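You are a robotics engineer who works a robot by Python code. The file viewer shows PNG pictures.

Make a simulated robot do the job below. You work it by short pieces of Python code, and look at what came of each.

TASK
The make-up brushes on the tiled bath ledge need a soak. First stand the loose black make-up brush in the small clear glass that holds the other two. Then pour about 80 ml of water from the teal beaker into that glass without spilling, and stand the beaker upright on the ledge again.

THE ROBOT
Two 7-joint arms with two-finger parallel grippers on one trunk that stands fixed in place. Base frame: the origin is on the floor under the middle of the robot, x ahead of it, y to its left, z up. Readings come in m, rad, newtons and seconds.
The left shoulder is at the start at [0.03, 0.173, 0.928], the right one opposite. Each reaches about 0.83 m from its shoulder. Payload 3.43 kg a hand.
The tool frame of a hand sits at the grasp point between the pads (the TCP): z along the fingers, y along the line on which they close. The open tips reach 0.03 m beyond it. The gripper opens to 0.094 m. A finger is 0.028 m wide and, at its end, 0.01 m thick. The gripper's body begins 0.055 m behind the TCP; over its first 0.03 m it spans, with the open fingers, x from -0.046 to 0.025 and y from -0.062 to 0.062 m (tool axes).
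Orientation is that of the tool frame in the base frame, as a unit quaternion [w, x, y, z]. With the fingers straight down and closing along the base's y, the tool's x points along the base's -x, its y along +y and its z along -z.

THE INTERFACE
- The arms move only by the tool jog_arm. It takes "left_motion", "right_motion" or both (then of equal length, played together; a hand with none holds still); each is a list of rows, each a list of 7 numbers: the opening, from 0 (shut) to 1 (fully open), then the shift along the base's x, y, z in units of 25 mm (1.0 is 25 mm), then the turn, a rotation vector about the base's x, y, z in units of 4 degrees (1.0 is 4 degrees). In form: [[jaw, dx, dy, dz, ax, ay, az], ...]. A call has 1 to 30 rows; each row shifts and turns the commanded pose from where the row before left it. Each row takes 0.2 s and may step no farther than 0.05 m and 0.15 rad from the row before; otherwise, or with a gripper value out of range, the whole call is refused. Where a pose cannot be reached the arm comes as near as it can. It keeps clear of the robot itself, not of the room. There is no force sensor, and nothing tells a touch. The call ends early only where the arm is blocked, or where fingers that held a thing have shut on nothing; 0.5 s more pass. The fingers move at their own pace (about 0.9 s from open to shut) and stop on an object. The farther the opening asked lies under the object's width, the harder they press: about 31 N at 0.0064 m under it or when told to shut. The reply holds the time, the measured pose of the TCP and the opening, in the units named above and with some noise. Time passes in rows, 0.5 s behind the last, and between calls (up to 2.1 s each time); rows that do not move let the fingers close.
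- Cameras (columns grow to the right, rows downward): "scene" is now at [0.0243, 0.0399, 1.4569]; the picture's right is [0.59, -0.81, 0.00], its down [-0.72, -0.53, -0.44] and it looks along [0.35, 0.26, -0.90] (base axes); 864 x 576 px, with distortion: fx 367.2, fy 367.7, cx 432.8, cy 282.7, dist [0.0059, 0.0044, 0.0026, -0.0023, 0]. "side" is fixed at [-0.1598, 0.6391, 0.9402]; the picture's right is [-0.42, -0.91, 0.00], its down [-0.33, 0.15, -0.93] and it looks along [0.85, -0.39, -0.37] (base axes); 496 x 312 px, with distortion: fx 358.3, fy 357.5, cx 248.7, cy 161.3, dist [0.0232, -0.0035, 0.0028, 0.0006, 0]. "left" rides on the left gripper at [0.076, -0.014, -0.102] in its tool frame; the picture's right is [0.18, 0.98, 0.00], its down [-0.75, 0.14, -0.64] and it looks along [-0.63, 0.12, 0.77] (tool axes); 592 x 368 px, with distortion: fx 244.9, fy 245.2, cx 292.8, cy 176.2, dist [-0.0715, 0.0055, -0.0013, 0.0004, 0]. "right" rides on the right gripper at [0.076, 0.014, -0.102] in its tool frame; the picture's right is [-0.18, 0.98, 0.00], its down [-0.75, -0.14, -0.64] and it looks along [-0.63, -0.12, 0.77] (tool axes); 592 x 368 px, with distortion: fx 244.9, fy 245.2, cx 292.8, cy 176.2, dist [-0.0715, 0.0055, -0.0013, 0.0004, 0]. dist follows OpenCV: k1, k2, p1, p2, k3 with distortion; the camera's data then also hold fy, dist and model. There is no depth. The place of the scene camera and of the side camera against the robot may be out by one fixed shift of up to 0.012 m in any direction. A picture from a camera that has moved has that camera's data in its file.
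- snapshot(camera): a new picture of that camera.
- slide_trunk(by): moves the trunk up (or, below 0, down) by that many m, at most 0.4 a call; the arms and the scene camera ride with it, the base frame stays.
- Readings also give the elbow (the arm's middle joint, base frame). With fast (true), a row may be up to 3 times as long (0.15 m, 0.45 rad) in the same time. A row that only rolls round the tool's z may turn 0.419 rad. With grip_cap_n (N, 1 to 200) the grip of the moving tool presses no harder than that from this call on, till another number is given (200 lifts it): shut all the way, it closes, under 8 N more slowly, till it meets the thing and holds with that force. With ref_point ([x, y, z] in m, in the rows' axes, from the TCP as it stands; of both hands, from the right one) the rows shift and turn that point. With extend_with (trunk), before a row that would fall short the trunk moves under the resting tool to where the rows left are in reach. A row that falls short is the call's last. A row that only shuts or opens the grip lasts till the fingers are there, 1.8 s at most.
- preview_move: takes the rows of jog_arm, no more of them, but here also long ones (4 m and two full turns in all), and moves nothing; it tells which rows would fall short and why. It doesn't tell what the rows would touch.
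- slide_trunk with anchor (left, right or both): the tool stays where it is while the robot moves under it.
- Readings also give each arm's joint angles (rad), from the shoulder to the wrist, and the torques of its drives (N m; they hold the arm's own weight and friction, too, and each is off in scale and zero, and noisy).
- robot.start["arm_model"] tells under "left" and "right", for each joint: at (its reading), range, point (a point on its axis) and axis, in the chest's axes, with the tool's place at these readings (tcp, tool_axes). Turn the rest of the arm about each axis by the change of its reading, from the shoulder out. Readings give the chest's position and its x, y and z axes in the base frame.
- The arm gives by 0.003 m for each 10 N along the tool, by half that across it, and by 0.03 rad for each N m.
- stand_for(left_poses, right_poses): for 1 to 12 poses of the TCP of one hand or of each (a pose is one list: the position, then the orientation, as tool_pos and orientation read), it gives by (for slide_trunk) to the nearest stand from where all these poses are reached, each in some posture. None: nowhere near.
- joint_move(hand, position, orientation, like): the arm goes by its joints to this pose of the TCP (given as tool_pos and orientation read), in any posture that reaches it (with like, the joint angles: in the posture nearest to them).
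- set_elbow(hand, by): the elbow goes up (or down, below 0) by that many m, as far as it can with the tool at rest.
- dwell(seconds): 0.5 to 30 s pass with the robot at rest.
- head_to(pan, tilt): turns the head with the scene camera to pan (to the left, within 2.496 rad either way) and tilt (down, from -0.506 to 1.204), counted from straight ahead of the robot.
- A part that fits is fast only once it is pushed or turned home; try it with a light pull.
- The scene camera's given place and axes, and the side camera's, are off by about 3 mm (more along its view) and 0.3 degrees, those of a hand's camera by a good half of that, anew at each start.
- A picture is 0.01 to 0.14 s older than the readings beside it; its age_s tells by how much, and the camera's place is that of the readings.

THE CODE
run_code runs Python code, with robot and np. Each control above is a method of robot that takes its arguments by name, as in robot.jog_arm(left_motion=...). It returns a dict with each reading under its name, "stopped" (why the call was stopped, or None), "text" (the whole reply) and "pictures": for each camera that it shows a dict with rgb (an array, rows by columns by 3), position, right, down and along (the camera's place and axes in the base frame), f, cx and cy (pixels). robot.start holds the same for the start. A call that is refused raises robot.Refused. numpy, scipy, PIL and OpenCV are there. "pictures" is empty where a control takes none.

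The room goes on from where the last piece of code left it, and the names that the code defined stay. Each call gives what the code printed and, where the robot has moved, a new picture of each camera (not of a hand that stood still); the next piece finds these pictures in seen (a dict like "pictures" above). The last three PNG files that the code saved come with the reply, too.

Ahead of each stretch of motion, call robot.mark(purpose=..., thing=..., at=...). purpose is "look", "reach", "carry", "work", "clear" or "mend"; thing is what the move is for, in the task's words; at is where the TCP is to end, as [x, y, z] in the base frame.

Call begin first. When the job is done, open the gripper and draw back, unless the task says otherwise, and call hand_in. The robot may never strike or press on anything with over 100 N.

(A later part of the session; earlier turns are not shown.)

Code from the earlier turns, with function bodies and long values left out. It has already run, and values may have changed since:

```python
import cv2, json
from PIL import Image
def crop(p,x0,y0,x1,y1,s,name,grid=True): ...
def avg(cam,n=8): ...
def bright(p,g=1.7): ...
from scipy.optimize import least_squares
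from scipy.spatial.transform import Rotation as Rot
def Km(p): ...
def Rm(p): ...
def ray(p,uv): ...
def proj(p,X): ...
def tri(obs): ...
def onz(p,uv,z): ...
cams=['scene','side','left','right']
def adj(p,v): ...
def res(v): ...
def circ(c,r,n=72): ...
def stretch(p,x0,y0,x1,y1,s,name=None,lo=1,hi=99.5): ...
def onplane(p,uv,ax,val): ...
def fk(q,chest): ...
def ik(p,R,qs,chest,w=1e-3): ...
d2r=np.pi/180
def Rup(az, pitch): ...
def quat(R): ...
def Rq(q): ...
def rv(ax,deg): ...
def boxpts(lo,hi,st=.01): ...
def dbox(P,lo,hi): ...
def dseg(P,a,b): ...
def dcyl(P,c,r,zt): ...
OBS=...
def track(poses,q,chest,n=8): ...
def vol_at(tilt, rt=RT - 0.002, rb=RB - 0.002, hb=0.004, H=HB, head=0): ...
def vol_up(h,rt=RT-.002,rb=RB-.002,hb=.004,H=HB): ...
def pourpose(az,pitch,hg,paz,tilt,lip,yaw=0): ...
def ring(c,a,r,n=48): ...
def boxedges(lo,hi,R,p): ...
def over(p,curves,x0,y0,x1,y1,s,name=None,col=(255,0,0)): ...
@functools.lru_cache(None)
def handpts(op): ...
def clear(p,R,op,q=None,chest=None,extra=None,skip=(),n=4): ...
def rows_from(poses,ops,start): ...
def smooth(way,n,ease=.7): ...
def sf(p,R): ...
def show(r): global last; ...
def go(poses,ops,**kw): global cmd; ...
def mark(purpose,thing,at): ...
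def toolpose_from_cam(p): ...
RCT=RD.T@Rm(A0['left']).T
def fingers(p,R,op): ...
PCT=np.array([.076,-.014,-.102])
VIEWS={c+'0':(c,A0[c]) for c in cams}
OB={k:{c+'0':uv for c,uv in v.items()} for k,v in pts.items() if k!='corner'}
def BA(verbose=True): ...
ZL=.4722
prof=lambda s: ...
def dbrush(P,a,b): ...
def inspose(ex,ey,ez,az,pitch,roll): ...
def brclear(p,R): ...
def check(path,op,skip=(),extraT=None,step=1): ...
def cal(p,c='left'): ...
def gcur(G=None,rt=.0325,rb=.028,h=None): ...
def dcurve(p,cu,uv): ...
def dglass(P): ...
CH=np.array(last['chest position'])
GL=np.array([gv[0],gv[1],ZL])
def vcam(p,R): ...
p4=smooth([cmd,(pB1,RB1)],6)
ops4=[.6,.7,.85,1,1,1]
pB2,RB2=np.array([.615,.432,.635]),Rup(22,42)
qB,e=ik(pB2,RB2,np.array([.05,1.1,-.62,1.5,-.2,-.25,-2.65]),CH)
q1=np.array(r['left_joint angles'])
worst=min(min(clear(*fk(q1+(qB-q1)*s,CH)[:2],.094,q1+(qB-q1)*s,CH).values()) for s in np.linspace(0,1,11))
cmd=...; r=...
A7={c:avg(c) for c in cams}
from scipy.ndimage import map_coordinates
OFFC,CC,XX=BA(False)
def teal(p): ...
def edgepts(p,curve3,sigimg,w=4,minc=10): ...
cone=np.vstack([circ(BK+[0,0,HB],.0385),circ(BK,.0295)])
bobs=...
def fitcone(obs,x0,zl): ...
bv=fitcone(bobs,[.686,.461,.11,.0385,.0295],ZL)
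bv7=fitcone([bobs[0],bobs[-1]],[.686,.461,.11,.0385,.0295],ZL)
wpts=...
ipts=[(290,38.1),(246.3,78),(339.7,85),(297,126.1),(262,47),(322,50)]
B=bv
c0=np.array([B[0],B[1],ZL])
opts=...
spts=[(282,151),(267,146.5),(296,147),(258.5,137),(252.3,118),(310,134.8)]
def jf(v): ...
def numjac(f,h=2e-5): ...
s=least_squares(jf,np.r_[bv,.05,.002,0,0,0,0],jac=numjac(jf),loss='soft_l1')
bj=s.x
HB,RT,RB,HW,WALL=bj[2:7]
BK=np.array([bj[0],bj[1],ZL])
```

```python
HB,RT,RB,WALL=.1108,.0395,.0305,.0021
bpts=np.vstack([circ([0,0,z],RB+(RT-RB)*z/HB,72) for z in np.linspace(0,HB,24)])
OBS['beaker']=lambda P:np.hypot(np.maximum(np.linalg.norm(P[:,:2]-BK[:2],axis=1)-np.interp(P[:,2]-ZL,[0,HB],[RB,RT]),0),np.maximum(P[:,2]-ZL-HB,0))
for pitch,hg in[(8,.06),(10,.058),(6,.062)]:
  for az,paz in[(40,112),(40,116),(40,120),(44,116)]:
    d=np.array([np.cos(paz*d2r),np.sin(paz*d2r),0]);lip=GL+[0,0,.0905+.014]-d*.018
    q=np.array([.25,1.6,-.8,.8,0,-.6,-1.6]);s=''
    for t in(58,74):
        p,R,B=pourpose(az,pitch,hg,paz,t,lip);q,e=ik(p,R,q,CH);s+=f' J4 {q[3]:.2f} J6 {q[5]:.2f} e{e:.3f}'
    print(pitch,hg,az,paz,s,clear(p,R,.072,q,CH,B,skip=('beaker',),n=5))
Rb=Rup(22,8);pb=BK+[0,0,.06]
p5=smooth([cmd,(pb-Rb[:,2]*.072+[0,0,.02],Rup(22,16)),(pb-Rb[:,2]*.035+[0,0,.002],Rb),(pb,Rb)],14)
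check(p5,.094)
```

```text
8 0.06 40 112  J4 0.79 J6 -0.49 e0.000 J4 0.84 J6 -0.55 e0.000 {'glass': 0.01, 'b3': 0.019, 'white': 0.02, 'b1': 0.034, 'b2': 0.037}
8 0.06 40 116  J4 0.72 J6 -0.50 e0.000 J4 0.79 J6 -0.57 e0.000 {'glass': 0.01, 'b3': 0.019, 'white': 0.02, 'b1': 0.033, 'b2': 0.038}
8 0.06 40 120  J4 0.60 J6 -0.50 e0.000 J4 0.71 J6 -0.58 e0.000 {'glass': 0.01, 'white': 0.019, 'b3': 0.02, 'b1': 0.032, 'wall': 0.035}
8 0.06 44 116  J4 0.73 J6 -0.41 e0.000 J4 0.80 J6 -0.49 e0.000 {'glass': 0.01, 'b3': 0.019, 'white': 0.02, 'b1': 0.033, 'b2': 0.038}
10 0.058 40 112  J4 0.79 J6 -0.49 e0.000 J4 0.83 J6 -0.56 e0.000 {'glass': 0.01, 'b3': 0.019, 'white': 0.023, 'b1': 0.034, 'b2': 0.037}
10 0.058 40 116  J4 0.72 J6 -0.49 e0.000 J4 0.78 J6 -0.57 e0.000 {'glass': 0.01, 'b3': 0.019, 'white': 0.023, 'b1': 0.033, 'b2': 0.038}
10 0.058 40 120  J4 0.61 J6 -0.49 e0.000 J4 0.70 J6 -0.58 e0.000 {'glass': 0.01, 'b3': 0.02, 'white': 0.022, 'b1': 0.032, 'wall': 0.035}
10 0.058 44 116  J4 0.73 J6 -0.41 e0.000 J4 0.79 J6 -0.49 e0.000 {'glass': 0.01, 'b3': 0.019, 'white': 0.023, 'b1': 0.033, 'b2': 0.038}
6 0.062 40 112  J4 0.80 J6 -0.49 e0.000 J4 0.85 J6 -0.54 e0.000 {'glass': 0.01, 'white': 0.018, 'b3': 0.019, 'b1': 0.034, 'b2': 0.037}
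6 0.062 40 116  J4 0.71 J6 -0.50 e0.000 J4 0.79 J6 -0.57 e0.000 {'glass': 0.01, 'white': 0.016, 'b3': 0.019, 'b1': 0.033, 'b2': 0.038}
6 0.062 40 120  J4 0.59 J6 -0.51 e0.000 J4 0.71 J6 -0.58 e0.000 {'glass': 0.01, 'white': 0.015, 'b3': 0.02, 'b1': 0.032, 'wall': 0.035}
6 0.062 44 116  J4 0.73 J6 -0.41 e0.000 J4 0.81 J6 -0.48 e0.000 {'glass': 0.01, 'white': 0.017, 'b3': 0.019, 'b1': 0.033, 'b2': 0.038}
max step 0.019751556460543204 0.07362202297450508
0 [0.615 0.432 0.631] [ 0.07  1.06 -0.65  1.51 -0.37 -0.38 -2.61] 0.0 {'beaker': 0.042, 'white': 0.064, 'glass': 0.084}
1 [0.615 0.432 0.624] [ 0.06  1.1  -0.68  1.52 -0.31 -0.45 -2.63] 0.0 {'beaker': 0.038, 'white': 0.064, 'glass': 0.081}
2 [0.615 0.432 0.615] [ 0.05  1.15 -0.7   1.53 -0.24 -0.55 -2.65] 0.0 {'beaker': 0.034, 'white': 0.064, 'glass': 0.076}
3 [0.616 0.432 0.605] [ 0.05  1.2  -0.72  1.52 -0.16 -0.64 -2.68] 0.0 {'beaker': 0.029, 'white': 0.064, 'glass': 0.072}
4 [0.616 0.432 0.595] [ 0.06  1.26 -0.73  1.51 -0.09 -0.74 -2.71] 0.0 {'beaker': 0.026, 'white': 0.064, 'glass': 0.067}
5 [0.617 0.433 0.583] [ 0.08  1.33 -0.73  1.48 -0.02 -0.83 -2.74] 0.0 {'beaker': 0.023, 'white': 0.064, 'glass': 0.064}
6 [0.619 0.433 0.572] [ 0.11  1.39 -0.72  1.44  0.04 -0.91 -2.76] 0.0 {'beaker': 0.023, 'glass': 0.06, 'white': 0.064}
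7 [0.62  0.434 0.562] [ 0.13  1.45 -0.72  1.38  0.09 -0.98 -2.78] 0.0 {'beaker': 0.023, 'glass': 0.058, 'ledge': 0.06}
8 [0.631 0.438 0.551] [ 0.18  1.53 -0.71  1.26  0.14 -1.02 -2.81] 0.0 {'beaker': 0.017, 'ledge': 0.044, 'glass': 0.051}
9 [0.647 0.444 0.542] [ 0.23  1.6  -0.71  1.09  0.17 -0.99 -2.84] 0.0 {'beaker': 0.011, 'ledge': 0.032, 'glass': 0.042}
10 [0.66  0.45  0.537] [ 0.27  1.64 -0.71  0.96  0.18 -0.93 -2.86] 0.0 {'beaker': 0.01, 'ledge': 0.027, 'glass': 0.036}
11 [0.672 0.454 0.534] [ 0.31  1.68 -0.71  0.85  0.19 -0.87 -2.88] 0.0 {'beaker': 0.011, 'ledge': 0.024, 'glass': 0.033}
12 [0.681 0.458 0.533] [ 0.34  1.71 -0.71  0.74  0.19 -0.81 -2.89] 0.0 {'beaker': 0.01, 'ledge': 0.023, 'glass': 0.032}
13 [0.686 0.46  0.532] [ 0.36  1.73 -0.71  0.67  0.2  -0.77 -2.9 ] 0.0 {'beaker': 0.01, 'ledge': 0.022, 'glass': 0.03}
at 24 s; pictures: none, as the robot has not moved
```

```python
GP,HGR=10,.058
Rb=Rup(22,GP);pb=BK+[0,0,HGR]
p5=smooth([cmd,(pb-Rb[:,2]*.072+[0,0,.02],Rup(22,17)),(pb-Rb[:,2]*.035+[0,0,.002],Rb),(pb,Rb)],15,.85)
mark('reach','teal beaker',pb)
r=go(p5+[(pb,Rb)]*2,[1]*15+[.9,0],grip_cap_n=20)
A8={c:avg(c) for c in cams}
pt,Rt_=toolpose_from_cam(A8['left']);print(pt-cmd[0])
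over(cal(A8['left']),[circ(BK+[0,0,HB],RT),circ(BK,RB)]+gcur(GL,.034,.03,.0905),0,0,460,260,3,'a.png');
```

```text
stopped None t 28.6 pos [0.6859, 0.4615, 0.5305] op 0.0771 q [0.316, 1.752, -0.852, 0.691, 0.265, -0.73, -2.805] chest [-0.0011, 0.0006, 0.8893] tau [-4.8, -17.61, -2.99, -3.9, 0.16, -1.35, -0.04]
err mm [-0.4239  1.3271  0.3   ] deg [ 0.1454 -0.136  -0.0735]
[-0.0005  0.      0.0001]
at 29 s; pictures: scene, left, side, a.png
```

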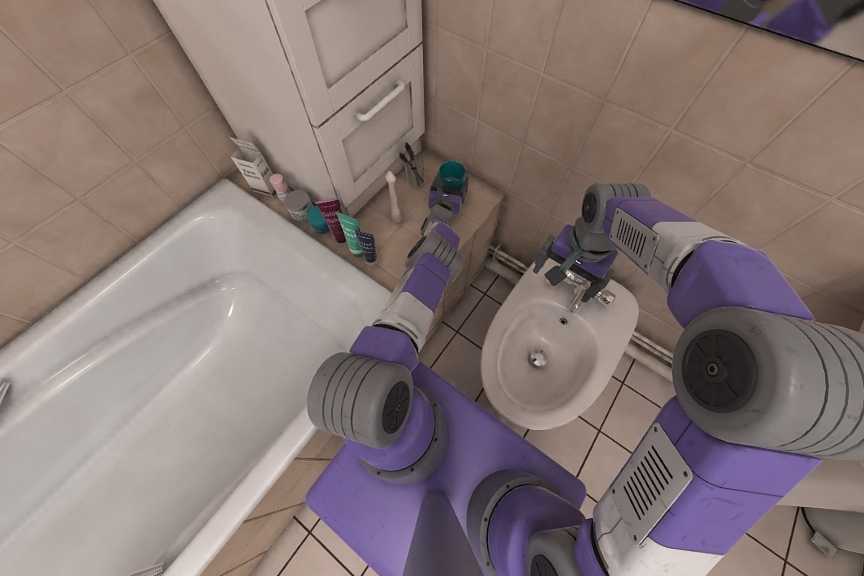

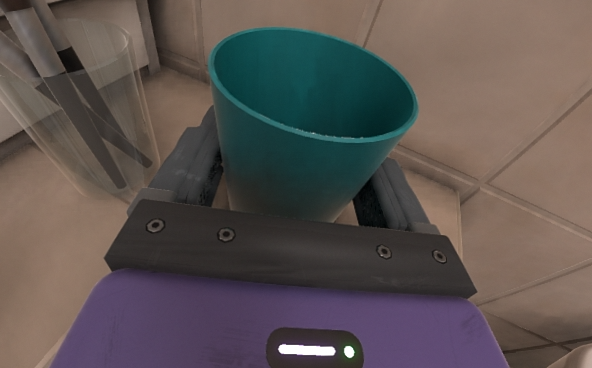

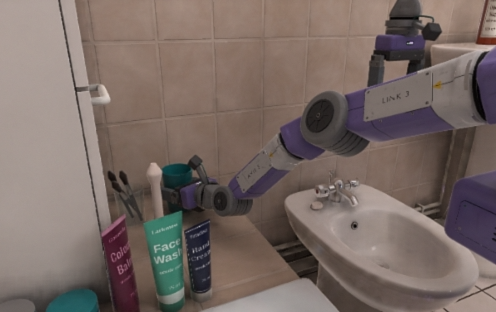

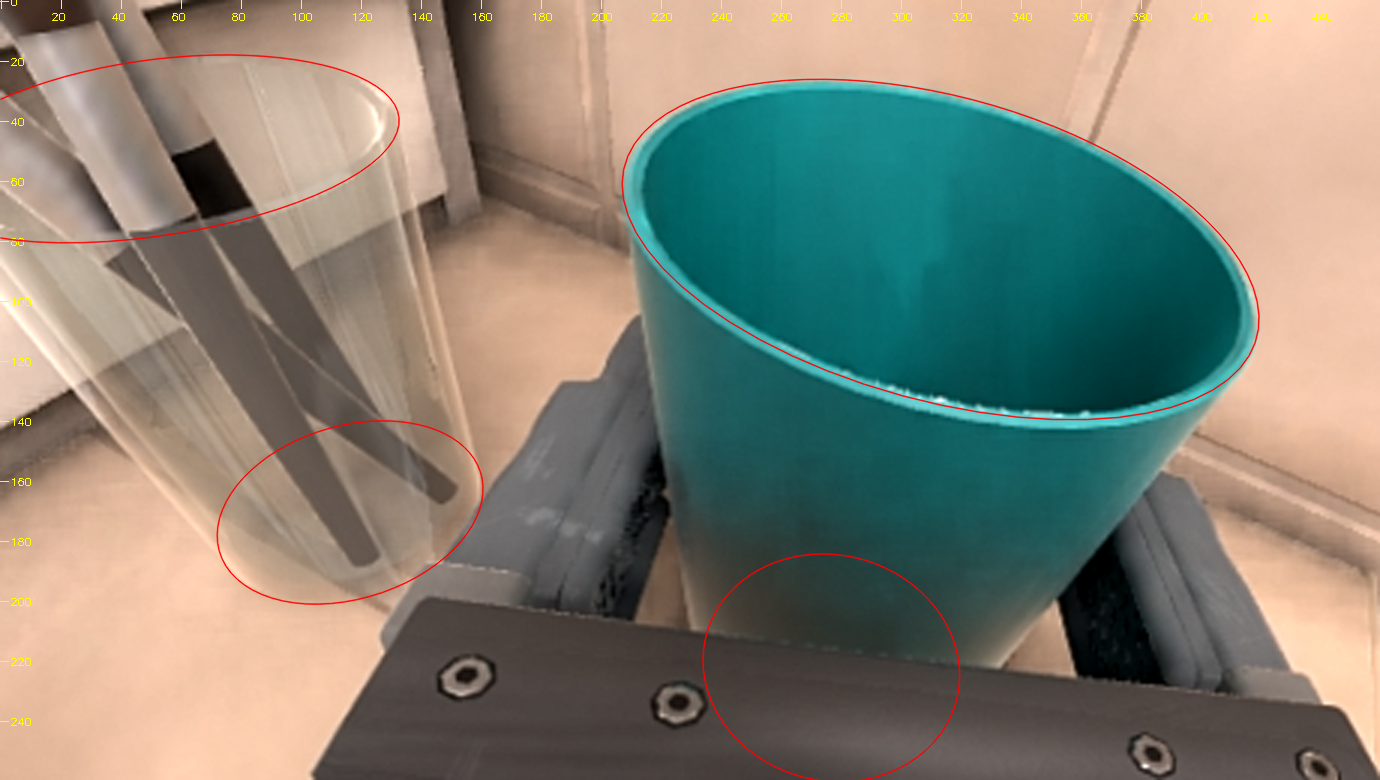

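```python
A9={c:avg(c) for c in cams}
print(np.abs(A9['left']['flt']-A8['left']['flt'])[100:230,120:450].mean(),np.abs(A9['left']['flt']-A8['left']['flt'])[100:230,120:450].max())
pt,Rt_=toolpose_from_cam(A9['left'])
def fing2(p,R,op): return fingers(p,R,op)+boxedges([-.014,op/2,-.05],[.014,op/2+.014,0],R,p)+boxedges([-.014,-op/2-.014,-.05],[.014,-op/2,0],R,p)
over(A9['left'],fing2(pt,Rt_,.0771),110,90,460,240,4,'a.png');stretch(A9['left'],110,90,460,240,4,'b.png',1,90)
a=stretch(A9['scene'],425,155,485,215,12);b=stretch(A9['right'],472,70,592,190,6);Image.fromarray(np.hstack([a,b])).save('c.png')
```

```text
2.0489044289044287 5.75
at 29 s; pictures: a.png, b.png, c.png
```

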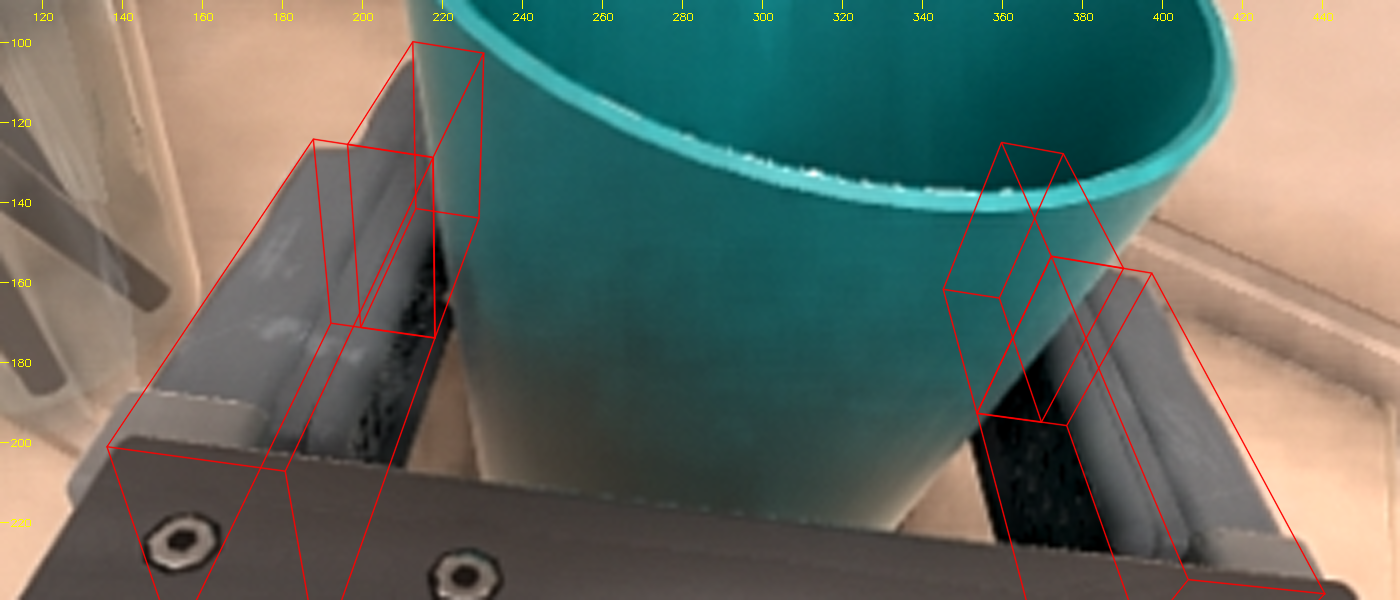

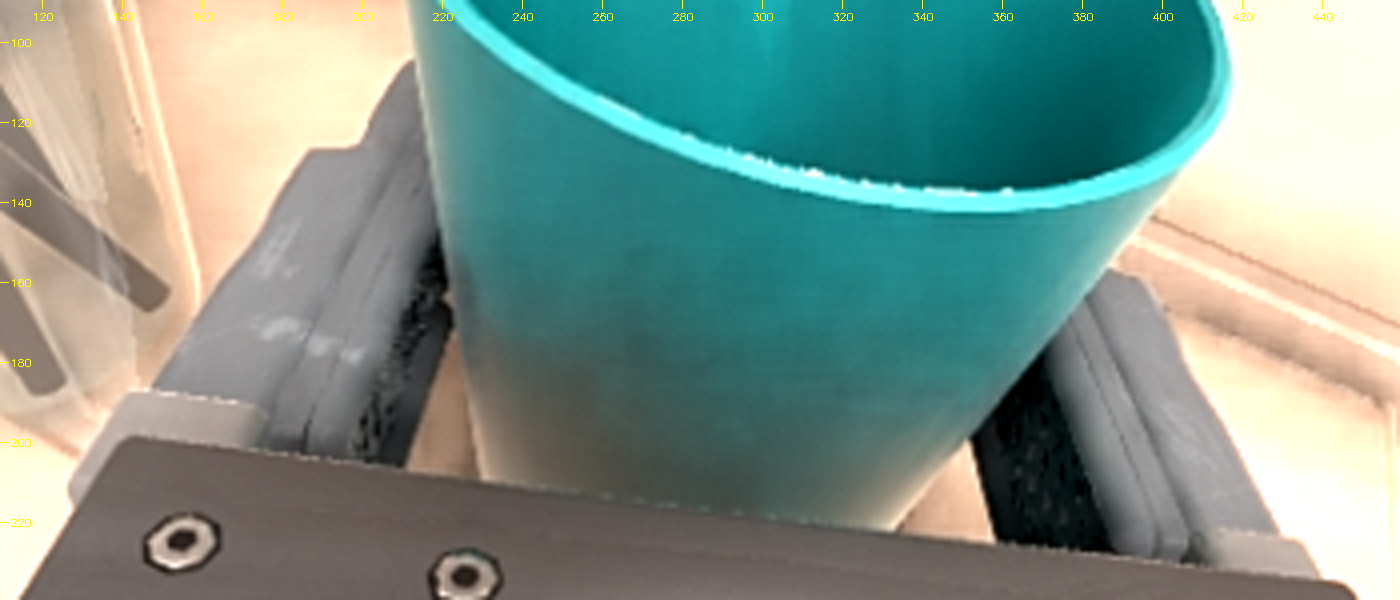

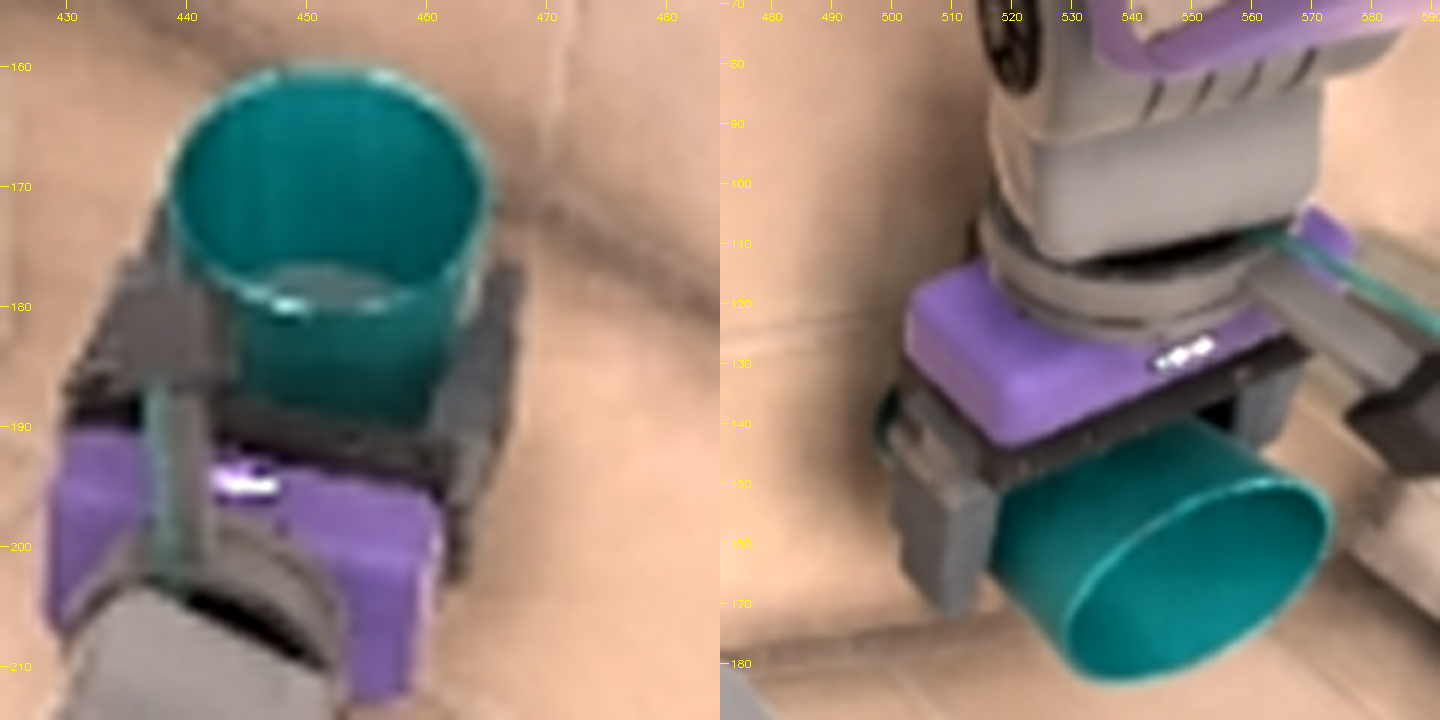

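```python
def toolcam(p):
    # calibrated camera expressed in the tool frame
    c=dict(p);c['position']=PCT.copy();c['right'],c['down'],c['along']=RCT.T;return cal(c)
def beaker_in_tool(p,c0,R0,plot=None):
    c=toolcam(p);sg=teal(p)
    def model(v):
        R=Rot.from_rotvec([v[3]*10,v[4]*10,0]).as_matrix();top=c0+R0@([0,0,HB]+v[:3]);Rn=R0@R
        return top-Rn@[0,0,HB],Rn
    v=np.zeros(5)
    for it in range(3):
        b,Rn=model(v);cone=np.vstack([circ([0,0,HB],RT,180),circ([0,0,0],RB,180)])
        E=[e for e in edgepts(c,cone@Rn.T+b,sg,w=6,minc=20) if e[1]<150]
        # near rim: bright line between inner and outer wall
        Q=proj(c,circ([0,0,HB],RT-WALL/2,90)@Rn.T+b);Q=[q for q in Q if 235<q[0]<395 and q[1]>60+(q[0]-210)*.25];N=[]
        for q in Q:
            k=np.linspace(-7,7,57);val=map_coordinates(p['flt'][...,1],[q[1]+k,q[0]+0*k],order=1);w=np.clip(val-(val.max()+np.median(val))/2,0,None);N.append((q[0],q[1]+(w*k).sum()/w.sum()))
        def f(v):
            b,Rn=model(v);H=cv2.convexHull(proj(c,cone@Rn.T+b).astype(np.float32));H2=cv2.convexHull(proj(c,circ([0,0,HB],RT-WALL/2,180)@Rn.T+b).astype(np.float32))
            return np.array([cv2.pointPolygonTest(H,(float(a),float(b_)),True) for a,b_ in E]+[cv2.pointPolygonTest(H2,(float(a),float(b_)),True) for a,b_ in N])
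        s=least_squares(f,v,jac=numjac(f),loss='soft_l1',f_scale=.5);v=s.x
    b,Rn=model(v);print('beaker top shift mm',v[:3]*1e3,'tilt deg',v[3:]*10/d2r,'n',len(E),len(N),'rms',np.sqrt((s.fun**2).mean()).round(2))
    if plot: over(c,[circ([0,0,HB],RT)@Rn.T+b,circ([0,0,HB],RT-WALL)@Rn.T+b,circ([0,0,0],RB)@Rn.T+b],190,10,440,240,5,plot)
    return b,Rn
bT0=Rb.T@(BK-pb);RbT0=Rb.T
for RT in(.0395,.039,.0385):
    RB=RT-.009;bT1,RbT1=beaker_in_tool(A9['left'],bT0,RbT0,'a.png')
RT,RB,WALL=.039,.030,.002
bT1,RbT1=beaker_in_tool(A9['left'],bT0,RbT0,'a.png')
bpts=np.vstack([circ([0,0,z],RB+(RT-RB)*z/HB,72) for z in np.linspace(0,HB,24)])
PAZ,AZ=115,40;dP=np.array([np.cos(PAZ*d2r),np.sin(PAZ*d2r),0]);HG=.0905
def ppose(t,corr=np.zeros(3)):
    back=np.interp(t,[20,35,50,56,75],[.045,.028,.018,.016,.0165]);h=np.interp(t,[20,35,50,60,74],[.036,.029,.021,.016,.0125])
    return pourpose(AZ,GP,HGR,PAZ,t,GL+[0,0,HG+h]-dP*back+corr)[:2]
p6=smooth([cmd,(pb+[0,.002,.022],Rup(25,GP)),ppose(20),ppose(35),ppose(52)],24,.8)
check(p6,.077,skip=('beaker',),extraT=bpts@RbT0.T+bT0)
print(robot.preview_move(left_motion=rows_from(p6+[ppose(t) for t in(58,64,70,76)],0,cmd))['text'])
```

```text
beaker top shift mm [ 0.7172 -0.133  -0.7576] tilt deg [ 0.1496 -0.3397] n 30 20 rms 0.65
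beaker top shift mm [-0.3328 -0.3922 -0.2666] tilt deg [ 0.1896 -0.3804] n 31 20 rms 0.71
beaker top shift mm [-1.4638 -0.6438  0.263 ] tilt deg [ 0.1847 -0.3917] n 31 20 rms 0.71
beaker top shift mm [-0.3163 -0.3926 -0.2586] tilt deg [ 0.1572 -0.3491] n 31 20 rms 0.72
max step 0.007848893868359392 0.0691845475664994
0 [0.686 0.46  0.534] [ 0.3   1.74 -0.85  0.71  0.28 -0.72 -2.82] 0.0 {'ledge': 0.004, 'glass': 0.038, 'b2': 0.058}
1 [0.686 0.461 0.541] [ 0.28  1.72 -0.85  0.75  0.29 -0.73 -2.82] 0.0 {'ledge': 0.011, 'glass': 0.038, 'wall': 0.058}
2 [0.686 0.461 0.549] [ 0.26  1.7  -0.85  0.8   0.31 -0.74 -2.83] 0.0 {'ledge': 0.019, 'glass': 0.037, 'wall': 0.058}
3 [0.686 0.463 0.553] [ 0.24  1.68 -0.84  0.82  0.33 -0.73 -2.84] 0.0 {'ledge': 0.022, 'glass': 0.036, 'wall': 0.057}
4 [0.687 0.464 0.555] [ 0.24  1.68 -0.83  0.81  0.35 -0.72 -2.84] 0.0 {'ledge': 0.024, 'glass': 0.034, 'wall': 0.056}
5 [0.689 0.467 0.556] [ 0.25  1.67 -0.82  0.79  0.39 -0.69 -2.85] 0.0 {'ledge': 0.024, 'glass': 0.032, 'wall': 0.053}
6 [0.692 0.471 0.558] [ 0.26  1.67 -0.8   0.76  0.43 -0.66 -2.86] 0.0 {'ledge': 0.025, 'glass': 0.028, 'wall': 0.049}
7 [0.696 0.476 0.559] [ 0.27  1.68 -0.78  0.71  0.49 -0.61 -2.89] 0.0 {'glass': 0.024, 'ledge': 0.025, 'wall': 0.045}
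8 [0.7   0.481 0.559] [ 0.3   1.69 -0.76  0.64  0.56 -0.56 -2.92] 0.0 {'glass': 0.02, 'ledge': 0.024, 'wall': 0.04}
9 [0.703 0.486 0.56 ] [ 0.32  1.7  -0.73  0.56  0.64 -0.51 -2.97] 0.0 {'glass': 0.016, 'ledge': 0.024, 'wall': 0.037}
10 [0.706 0.49  0.561] [ 0.33  1.72 -0.79  0.5   0.76 -0.45 -2.98] 0.0 {'glass': 0.013, 'ledge': 0.025, 'wall': 0.034}
11 [0.706 0.494 0.563] [ 0.34  1.72 -0.77  0.48  0.79 -0.43 -2.98] 0.0 {'glass': 0.011, 'ledge': 0.026, 'wall': 0.033}
12 [0.705 0.496 0.565] [ 0.33  1.69 -0.75  0.51  0.73 -0.43 -2.88] 0.0 {'glass': 0.009, 'ledge': 0.027, 'wall': 0.033}
13 [0.704 0.498 0.567] [ 0.33  1.66 -0.73  0.56  0.62 -0.43 -2.74] 0.0 {'glass': 0.008, 'ledge': 0.029, 'wall': 0.035}
14 [0.703 0.5   0.569] [ 0.34  1.63 -0.69  0.6   0.49 -0.44 -2.6 ] 0.0 {'glass': 0.007, 'ledge': 0.032, 'b3': 0.034}
15 [0.702 0.501 0.571] [ 0.34  1.61 -0.65  0.63  0.4  -0.45 -2.49] 0.0 {'glass': 0.006, 'b3': 0.031, 'ledge': 0.034}
16 [0.701 0.503 0.573] [ 0.35  1.59 -0.62  0.65  0.32 -0.46 -2.41] 0.0 {'glass': 0.005, 'b3': 0.028, 'ledge': 0.036}
17 [0.701 0.504 0.574] [ 0.36  1.57 -0.59  0.67  0.25 -0.46 -2.33] 0.0 {'glass': 0.005, 'b3': 0.026, 'white': 0.038}
18 [0.7   0.505 0.576] [ 0.38  1.55 -0.56  0.68  0.19 -0.46 -2.27] 0.0 {'glass': 0.005, 'b3': 0.024, 'white': 0.035}
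19 [0.7   0.506 0.577] [ 0.39  1.54 -0.53  0.69  0.14 -0.47 -2.21] 0.0 {'glass': 0.006, 'b3': 0.023, 'white': 0.032}
20 [0.7   0.507 0.579] [ 0.4   1.53 -0.51  0.7   0.1  -0.47 -2.16] 0.0 {'glass': 0.006, 'b3': 0.021, 'white': 0.03}
21 [0.699 0.507 0.58 ] [ 0.4   1.52 -0.49  0.71  0.06 -0.47 -2.12] 0.0 {'glass': 0.006, 'b3': 0.021, 'white': 0.029}
22 [0.699 0.508 0.58 ] [ 0.41  1.51 -0.47  0.71  0.04 -0.48 -2.1 ] 0.0 {'glass': 0.007, 'b3': 0.02, 'white': 0.028}
23 [0.699 0.508 0.581] [ 0.41  1.51 -0.47  0.72  0.02 -0.48 -2.08] 0.0 {'glass': 0.007, 'b3': 0.02, 'white': 0.028}
every row is in reach
at 29 s; pictures: scene, side, a.png
```

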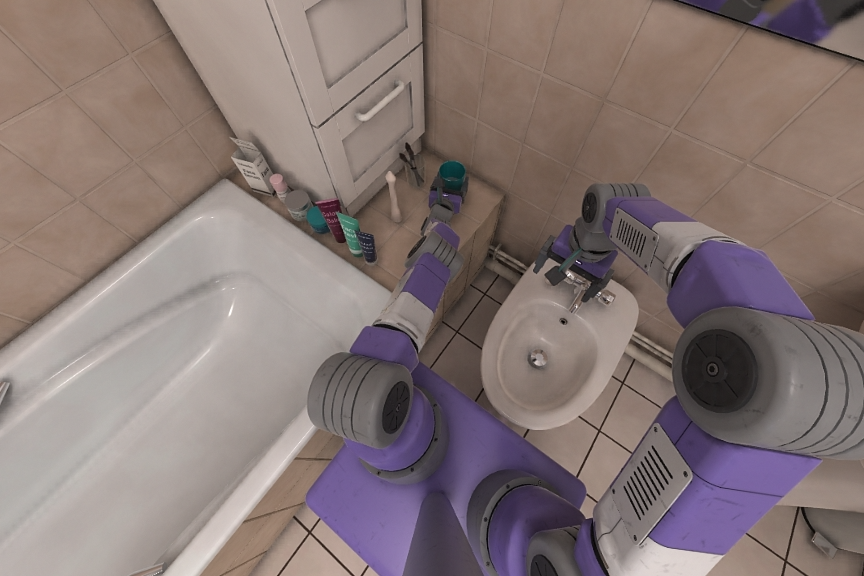

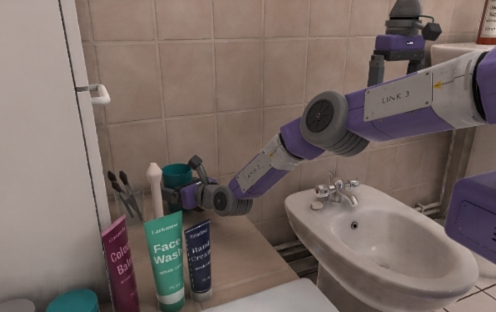

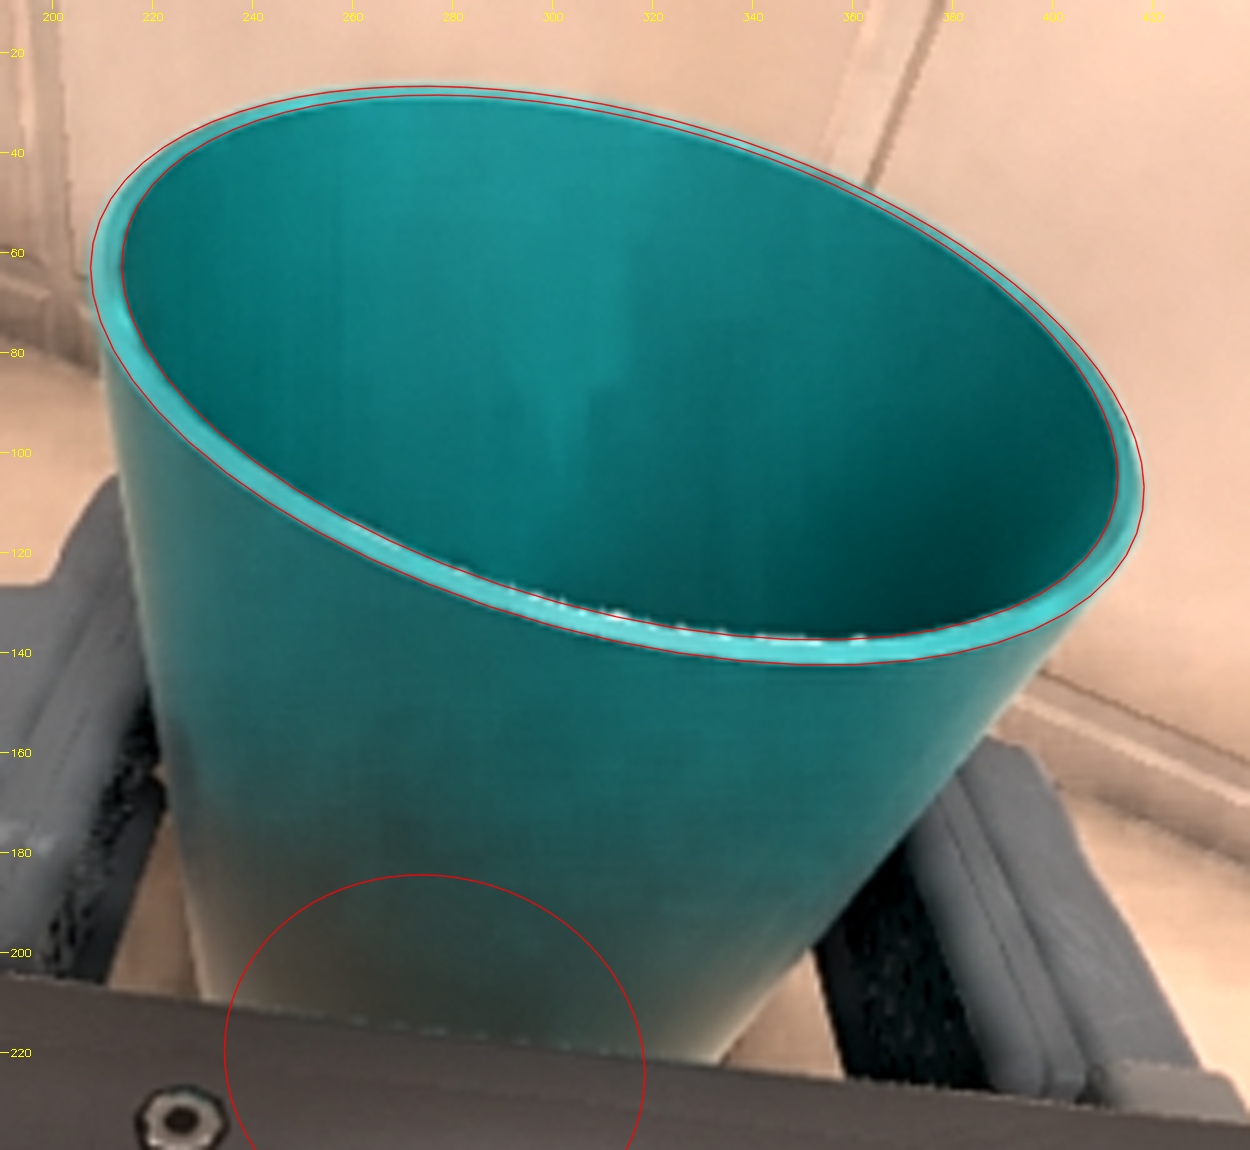

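```python
def pp(az,t,back,h,paz=PAZ): return pourpose(az,GP,HGR,paz,t,GL+[0,0,HG+h]-dP*back)[:2]
p6=smooth([cmd,(pb+[0,.001,.022],Rb),pp(29,18,.055,.046),pp(36,35,.032,.036),pp(40,50,.02,.025)],24,.8)
check(p6,.077,skip=('beaker',),extraT=bpts@RbT0.T+bT0,step=2)
mark('carry','teal beaker',p6[-1][0])
r=go(p6,0)
def survey(tag):
    A={c:avg(c) for c in('left','side','scene')}
    pt,Rt_=toolpose_from_cam(A['left']);print('cam-derived err mm',(pt-cmd[0])*1e3)
    b,Rn=beaker_in_tool(A['left'],bT0,RbT0)
    Rw=Rt_@Rn;bw=pt+Rt_@b;ax=Rw[:,2];rim=circ([0,0,HB],RT,361)@Rw.T+bw;lip=rim[rim[:,2].argmin()]
    print('tilt',np.arccos(ax[2])/d2r,'az',np.arctan2(ax[1],ax[0])/d2r,'lip rel glass',lip-GL-[0,0,HG],clear(pt,Rt_,.077,np.array(last['left_joint angles']),CH,bpts@Rw.T+bw,('beaker',)))
    return A,bw,Rw
A10,bw,Rw=survey('')
cur=gcur(GL,.034,.03,HG)+[circ([0,0,HB],RT)@Rw.T+bw,np.array([XX['b3end'],XX['b3tip']])]
over(cal(A10['left']),cur,0,0,460,260,3,'a.png');over(cal(A10['side'],'side'),cur,90,120,230,240,6,'b.png');
```

```text
max step 0.007551167095515627 0.07293376621767338
0 [0.686 0.46  0.534] [ 0.31  1.74 -0.85  0.71  0.26 -0.73 -2.8 ] 0.0 {'ledge': 0.004, 'glass': 0.038, 'b2': 0.058}
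2 [0.686 0.461 0.547] [ 0.27  1.7  -0.85  0.79  0.24 -0.75 -2.78] 0.0 {'ledge': 0.017, 'glass': 0.037, 'wall': 0.059}
4 [0.687 0.463 0.556] [ 0.26  1.67 -0.85  0.82  0.23 -0.76 -2.75] 0.0 {'ledge': 0.026, 'glass': 0.036, 'wall': 0.058}
6 [0.695 0.469 0.563] [ 0.28  1.66 -0.83  0.77  0.24 -0.71 -2.72] 0.0 {'ledge': 0.03, 'glass': 0.031, 'wall': 0.049}
8 [0.706 0.479 0.568] [ 0.33  1.68 -0.78  0.64  0.26 -0.62 -2.66] 0.0 {'glass': 0.025, 'ledge': 0.032, 'wall': 0.038}
10 [0.71  0.486 0.571] [ 0.36  1.68 -0.74  0.57  0.28 -0.56 -2.6 ] 0.0 {'glass': 0.019, 'ledge': 0.034, 'wall': 0.034}
12 [0.708 0.491 0.574] [ 0.35  1.65 -0.7   0.61  0.28 -0.54 -2.52] 0.0 {'glass': 0.014, 'wall': 0.035, 'ledge': 0.037}
14 [0.705 0.496 0.577] [ 0.35  1.61 -0.65  0.65  0.26 -0.53 -2.44] 0.0 {'glass': 0.01, 'wall': 0.036, 'ledge': 0.039}
16 [0.703 0.499 0.579] [ 0.36  1.57 -0.61  0.68  0.22 -0.51 -2.35] 0.0 {'glass': 0.008, 'b3': 0.033, 'wall': 0.038}
18 [0.702 0.502 0.581] [ 0.37  1.55 -0.57  0.71  0.17 -0.5  -2.26] 0.0 {'glass': 0.008, 'b3': 0.028, 'white': 0.037}
20 [0.701 0.504 0.582] [ 0.38  1.52 -0.53  0.72  0.12 -0.49 -2.19] 0.0 {'glass': 0.008, 'b3': 0.025, 'white': 0.033}
22 [0.7   0.505 0.583] [ 0.39  1.51 -0.5   0.73  0.08 -0.48 -2.14] 0.0 {'glass': 0.008, 'b3': 0.023, 'white': 0.03}
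23 [0.7   0.506 0.584] [ 0.39  1.5  -0.49  0.73  0.07 -0.48 -2.12] 0.0 {'glass': 0.008, 'b3': 0.023, 'white': 0.03}
stopped None t 33.8 pos [0.7009, 0.5041, 0.5831] op 0.0767 q [0.382, 1.503, -0.518, 0.747, 0.07, -0.49, -2.098] chest [-0.001, 0.0008, 0.8893] tau [-6.1, -20.2, -1.24, -5.6, 0.11, -1.88, -0.15]
err mm [ 0.7201 -1.6633 -0.5365] deg [ 0.0343 -0.0591  0.0593]
cam-derived err mm [-1.5414 -0.5217 -0.2397]
beaker top shift mm [-0.5037 -0.483  -0.2131] tilt deg [ 0.2157 -0.3034] n 27 20 rms 0.78
tilt 49.87285970277685 az 115.66699037274364 lip rel glass [ 0.0059 -0.0195  0.025 ] {'glass': 0.008, 'b3': 0.023, 'white': 0.028, 'b1': 0.04}
at 34 s; pictures: scene, left, side, a.png, b.png
```

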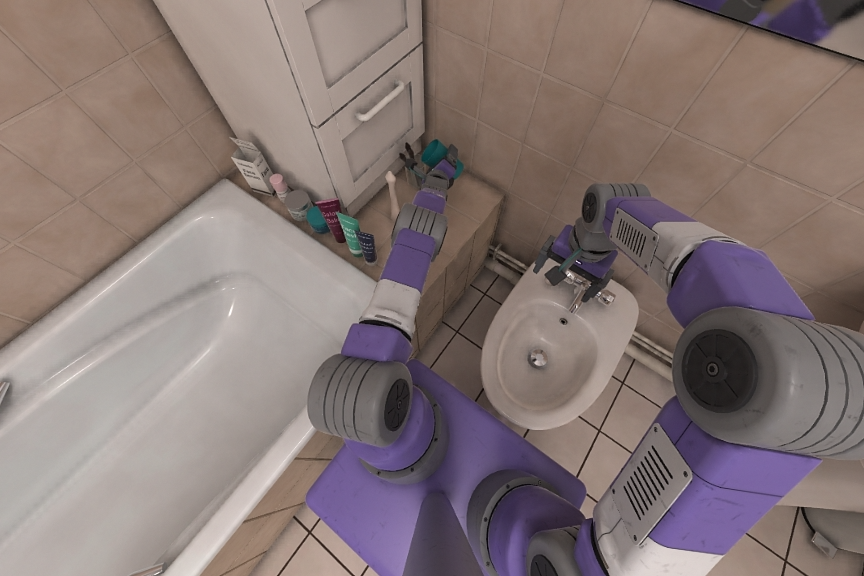

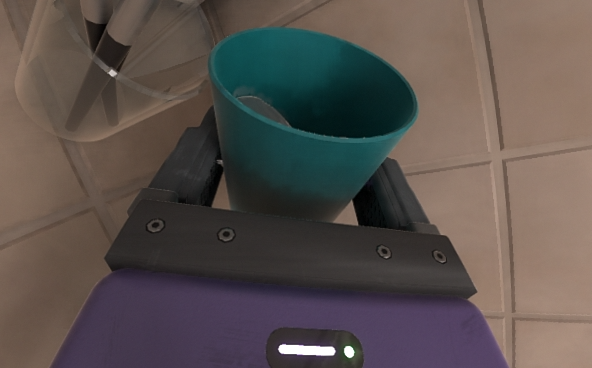

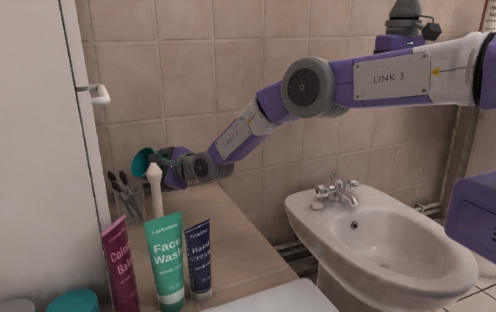

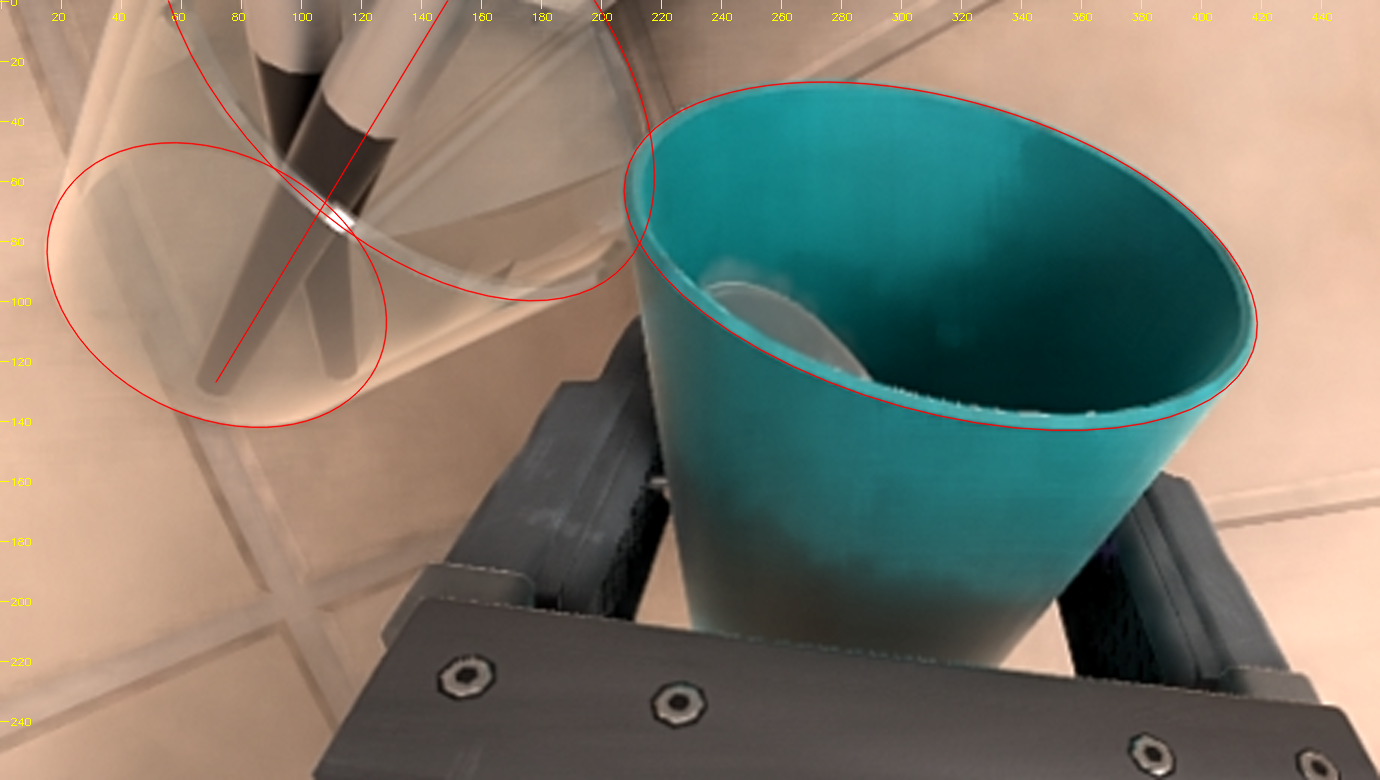

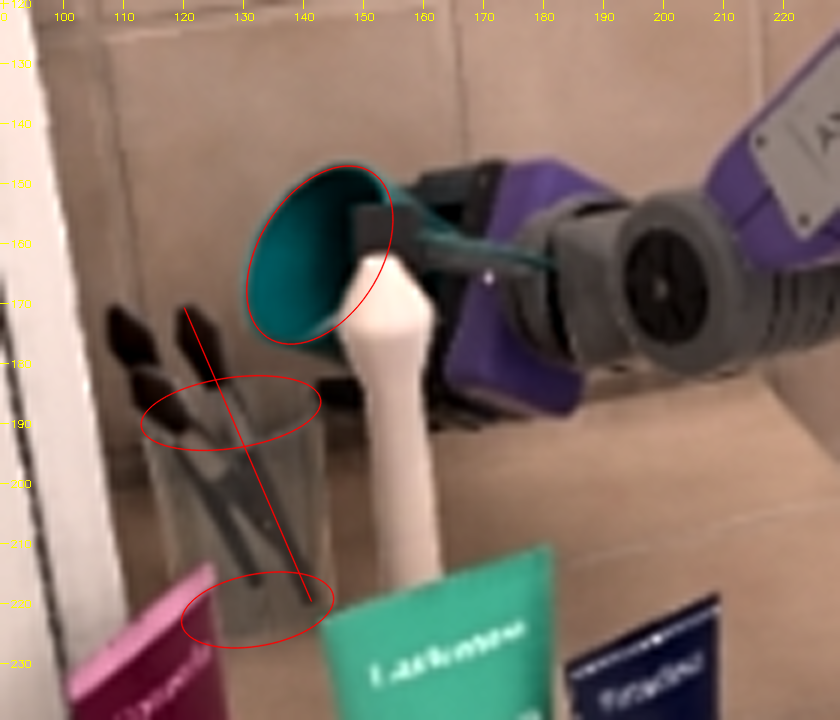

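```python
HB=.1105
def wall_hit(c,uv,b,Rn,rt,rb,H,far=True):
    o=Rn.T@(c['position']-b);d=Rn.T@ray(c,uv);k=(rt-rb)/H
    a=d[0]**2+d[1]**2-k*k*d[2]**2;r0=rb+k*o[2];bb=2*(o[0]*d[0]+o[1]*d[1]-r0*k*d[2]);cc=o[0]**2+o[1]**2-r0*r0
    D=np.sqrt(max(bb*bb-4*a*cc,0));t=(-bb+(D if far else -D))/(2*a);return b+Rn@(o+t*d)
c=cal(A10['left']);W=np.array([wall_hit(c,uv,bw,Rw,RT-WALL,RB-WALL,HB) for uv in[(236,95),(245,93.3),(262,98.2),(278,111.8),(289,125.3)]])
rim=circ([0,0,HB],RT-WALL,361)@Rw.T+bw;head=W[:,2]-rim[:,2].min();print(head)
t=np.arccos(Rw[2,2])/d2r
for hb in(.002,.004,.006):
    V0=vol_up(.0497,RT-WALL,RB-WALL,hb,HB);V1=vol_at(t,RT-WALL,RB-WALL,hb,HB,head.mean());print(hb,round(V0),round(V1),[(t_,round(V0-vol_at(t_,RT-WALL,RB-WALL,hb,HB))) for t_ in range(58,78,2)])
def ppose(t): return pp(40,t,np.interp(t,[50,57,75],[.02,.015,.0155]),np.interp(t,[50,57,62,74],[.025,.021,.018,.013]))
check([ppose(t) for t in(52,54,57,60,63,66,69,72,75)],.077,skip=('beaker',),extraT=bpts@RbT0.T+bT0)
```

```text
[-0.0146 -0.0146 -0.0141 -0.0142 -0.0143]
0.002 136 125 [(58, -16), (60, -2), (62, 12), (64, 27), (66, 41), (68, 55), (70, 68), (72, 81), (74, 92), (76, 103)]
0.004 131 120 [(58, -16), (60, -2), (62, 12), (64, 26), (66, 40), (68, 53), (70, 66), (72, 78), (74, 89), (76, 100)]
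0.006 126 115 [(58, -16), (60, -2), (62, 11), (64, 25), (66, 38), (68, 51), (70, 64), (72, 75), (74, 86), (76, 96)]
max step 0.002839429457726499 0.052359877559830015
0 [0.7   0.507 0.585] [ 0.39  1.5  -0.5   0.74  0.03 -0.48 -2.05] 0.0 {'glass': 0.008, 'b3': 0.021, 'white': 0.028}
1 [0.699 0.508 0.586] [ 0.41  1.49 -0.47  0.74 -0.01 -0.49 -2.01] 0.0 {'glass': 0.007, 'b3': 0.019, 'white': 0.027}
2 [0.698 0.511 0.588] [ 0.42  1.47 -0.44  0.75 -0.07 -0.49 -1.94] 0.0 {'glass': 0.007, 'b3': 0.017, 'white': 0.026}
3 [0.698 0.511 0.589] [ 0.44  1.46 -0.41  0.76 -0.13 -0.49 -1.88] 0.0 {'glass': 0.009, 'b3': 0.017, 'white': 0.025}
4 [0.698 0.511 0.591] [ 0.46  1.45 -0.37  0.76 -0.18 -0.5  -1.82] 0.0 {'glass': 0.009, 'b3': 0.017, 'white': 0.024}
5 [0.697 0.512 0.593] [ 0.47  1.44 -0.34  0.77 -0.23 -0.5  -1.76] 0.0 {'glass': 0.009, 'b3': 0.017, 'white': 0.024}
6 [0.697 0.512 0.595] [ 0.49  1.43 -0.31  0.77 -0.28 -0.51 -1.69] 0.0 {'glass': 0.008, 'b3': 0.017, 'white': 0.023}
7 [0.697 0.513 0.597] [ 0.5   1.42 -0.28  0.77 -0.34 -0.51 -1.63] 0.0 {'glass': 0.008, 'b3': 0.017, 'white': 0.023}
8 [0.696 0.514 0.6  ] [ 0.52  1.41 -0.25  0.77 -0.39 -0.52 -1.56] 0.0 {'glass': 0.008, 'b3': 0.017, 'white': 0.022}
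at 34 s; pictures: none, as the robot has not moved
```

```python
ts=[51,52.6,54.4,56.2,57.7,58.9]+list(np.linspace(59.7,70,21))
mark('work','pour water from the teal beaker into the glass',ppose(70)[0])
r=go([ppose(t) for t in ts],0)
A11,bw,Rw=survey('')
stretch(A11['left'],0,0,320,200,4,'a.png');stretch(A11['side'],90,120,230,240,6,'b.png');
```

```text
stopped None t 40.3 pos [0.6973, 0.513, 0.5959] op 0.0766 q [0.49, 1.424, -0.309, 0.777, -0.304, -0.513, -1.663] chest [-0.001, 0.0006, 0.8893] tau [-5.63, -20.43, -0.01, -5.49, 0.18, -1.69, -0.15]
err mm [ 0.2822  0.4556 -0.1586] deg [-0.0241 -0.0845 -0.1755]
cam-derived err mm [-0.7629 -0.1951  0.2682]
beaker top shift mm [ 0.8188 -0.9523 -0.4298] tilt deg [ 0.8822 -0.6081] n 24 21 rms 1.41
tilt 69.24440167832573 az 115.80111667405873 lip rel glass [ 0.0064 -0.0141  0.0159] {'glass': 0.009, 'b3': 0.017, 'white': 0.022, 'b1': 0.032}
at 41 s; pictures: scene, left, side, a.png, b.png
```

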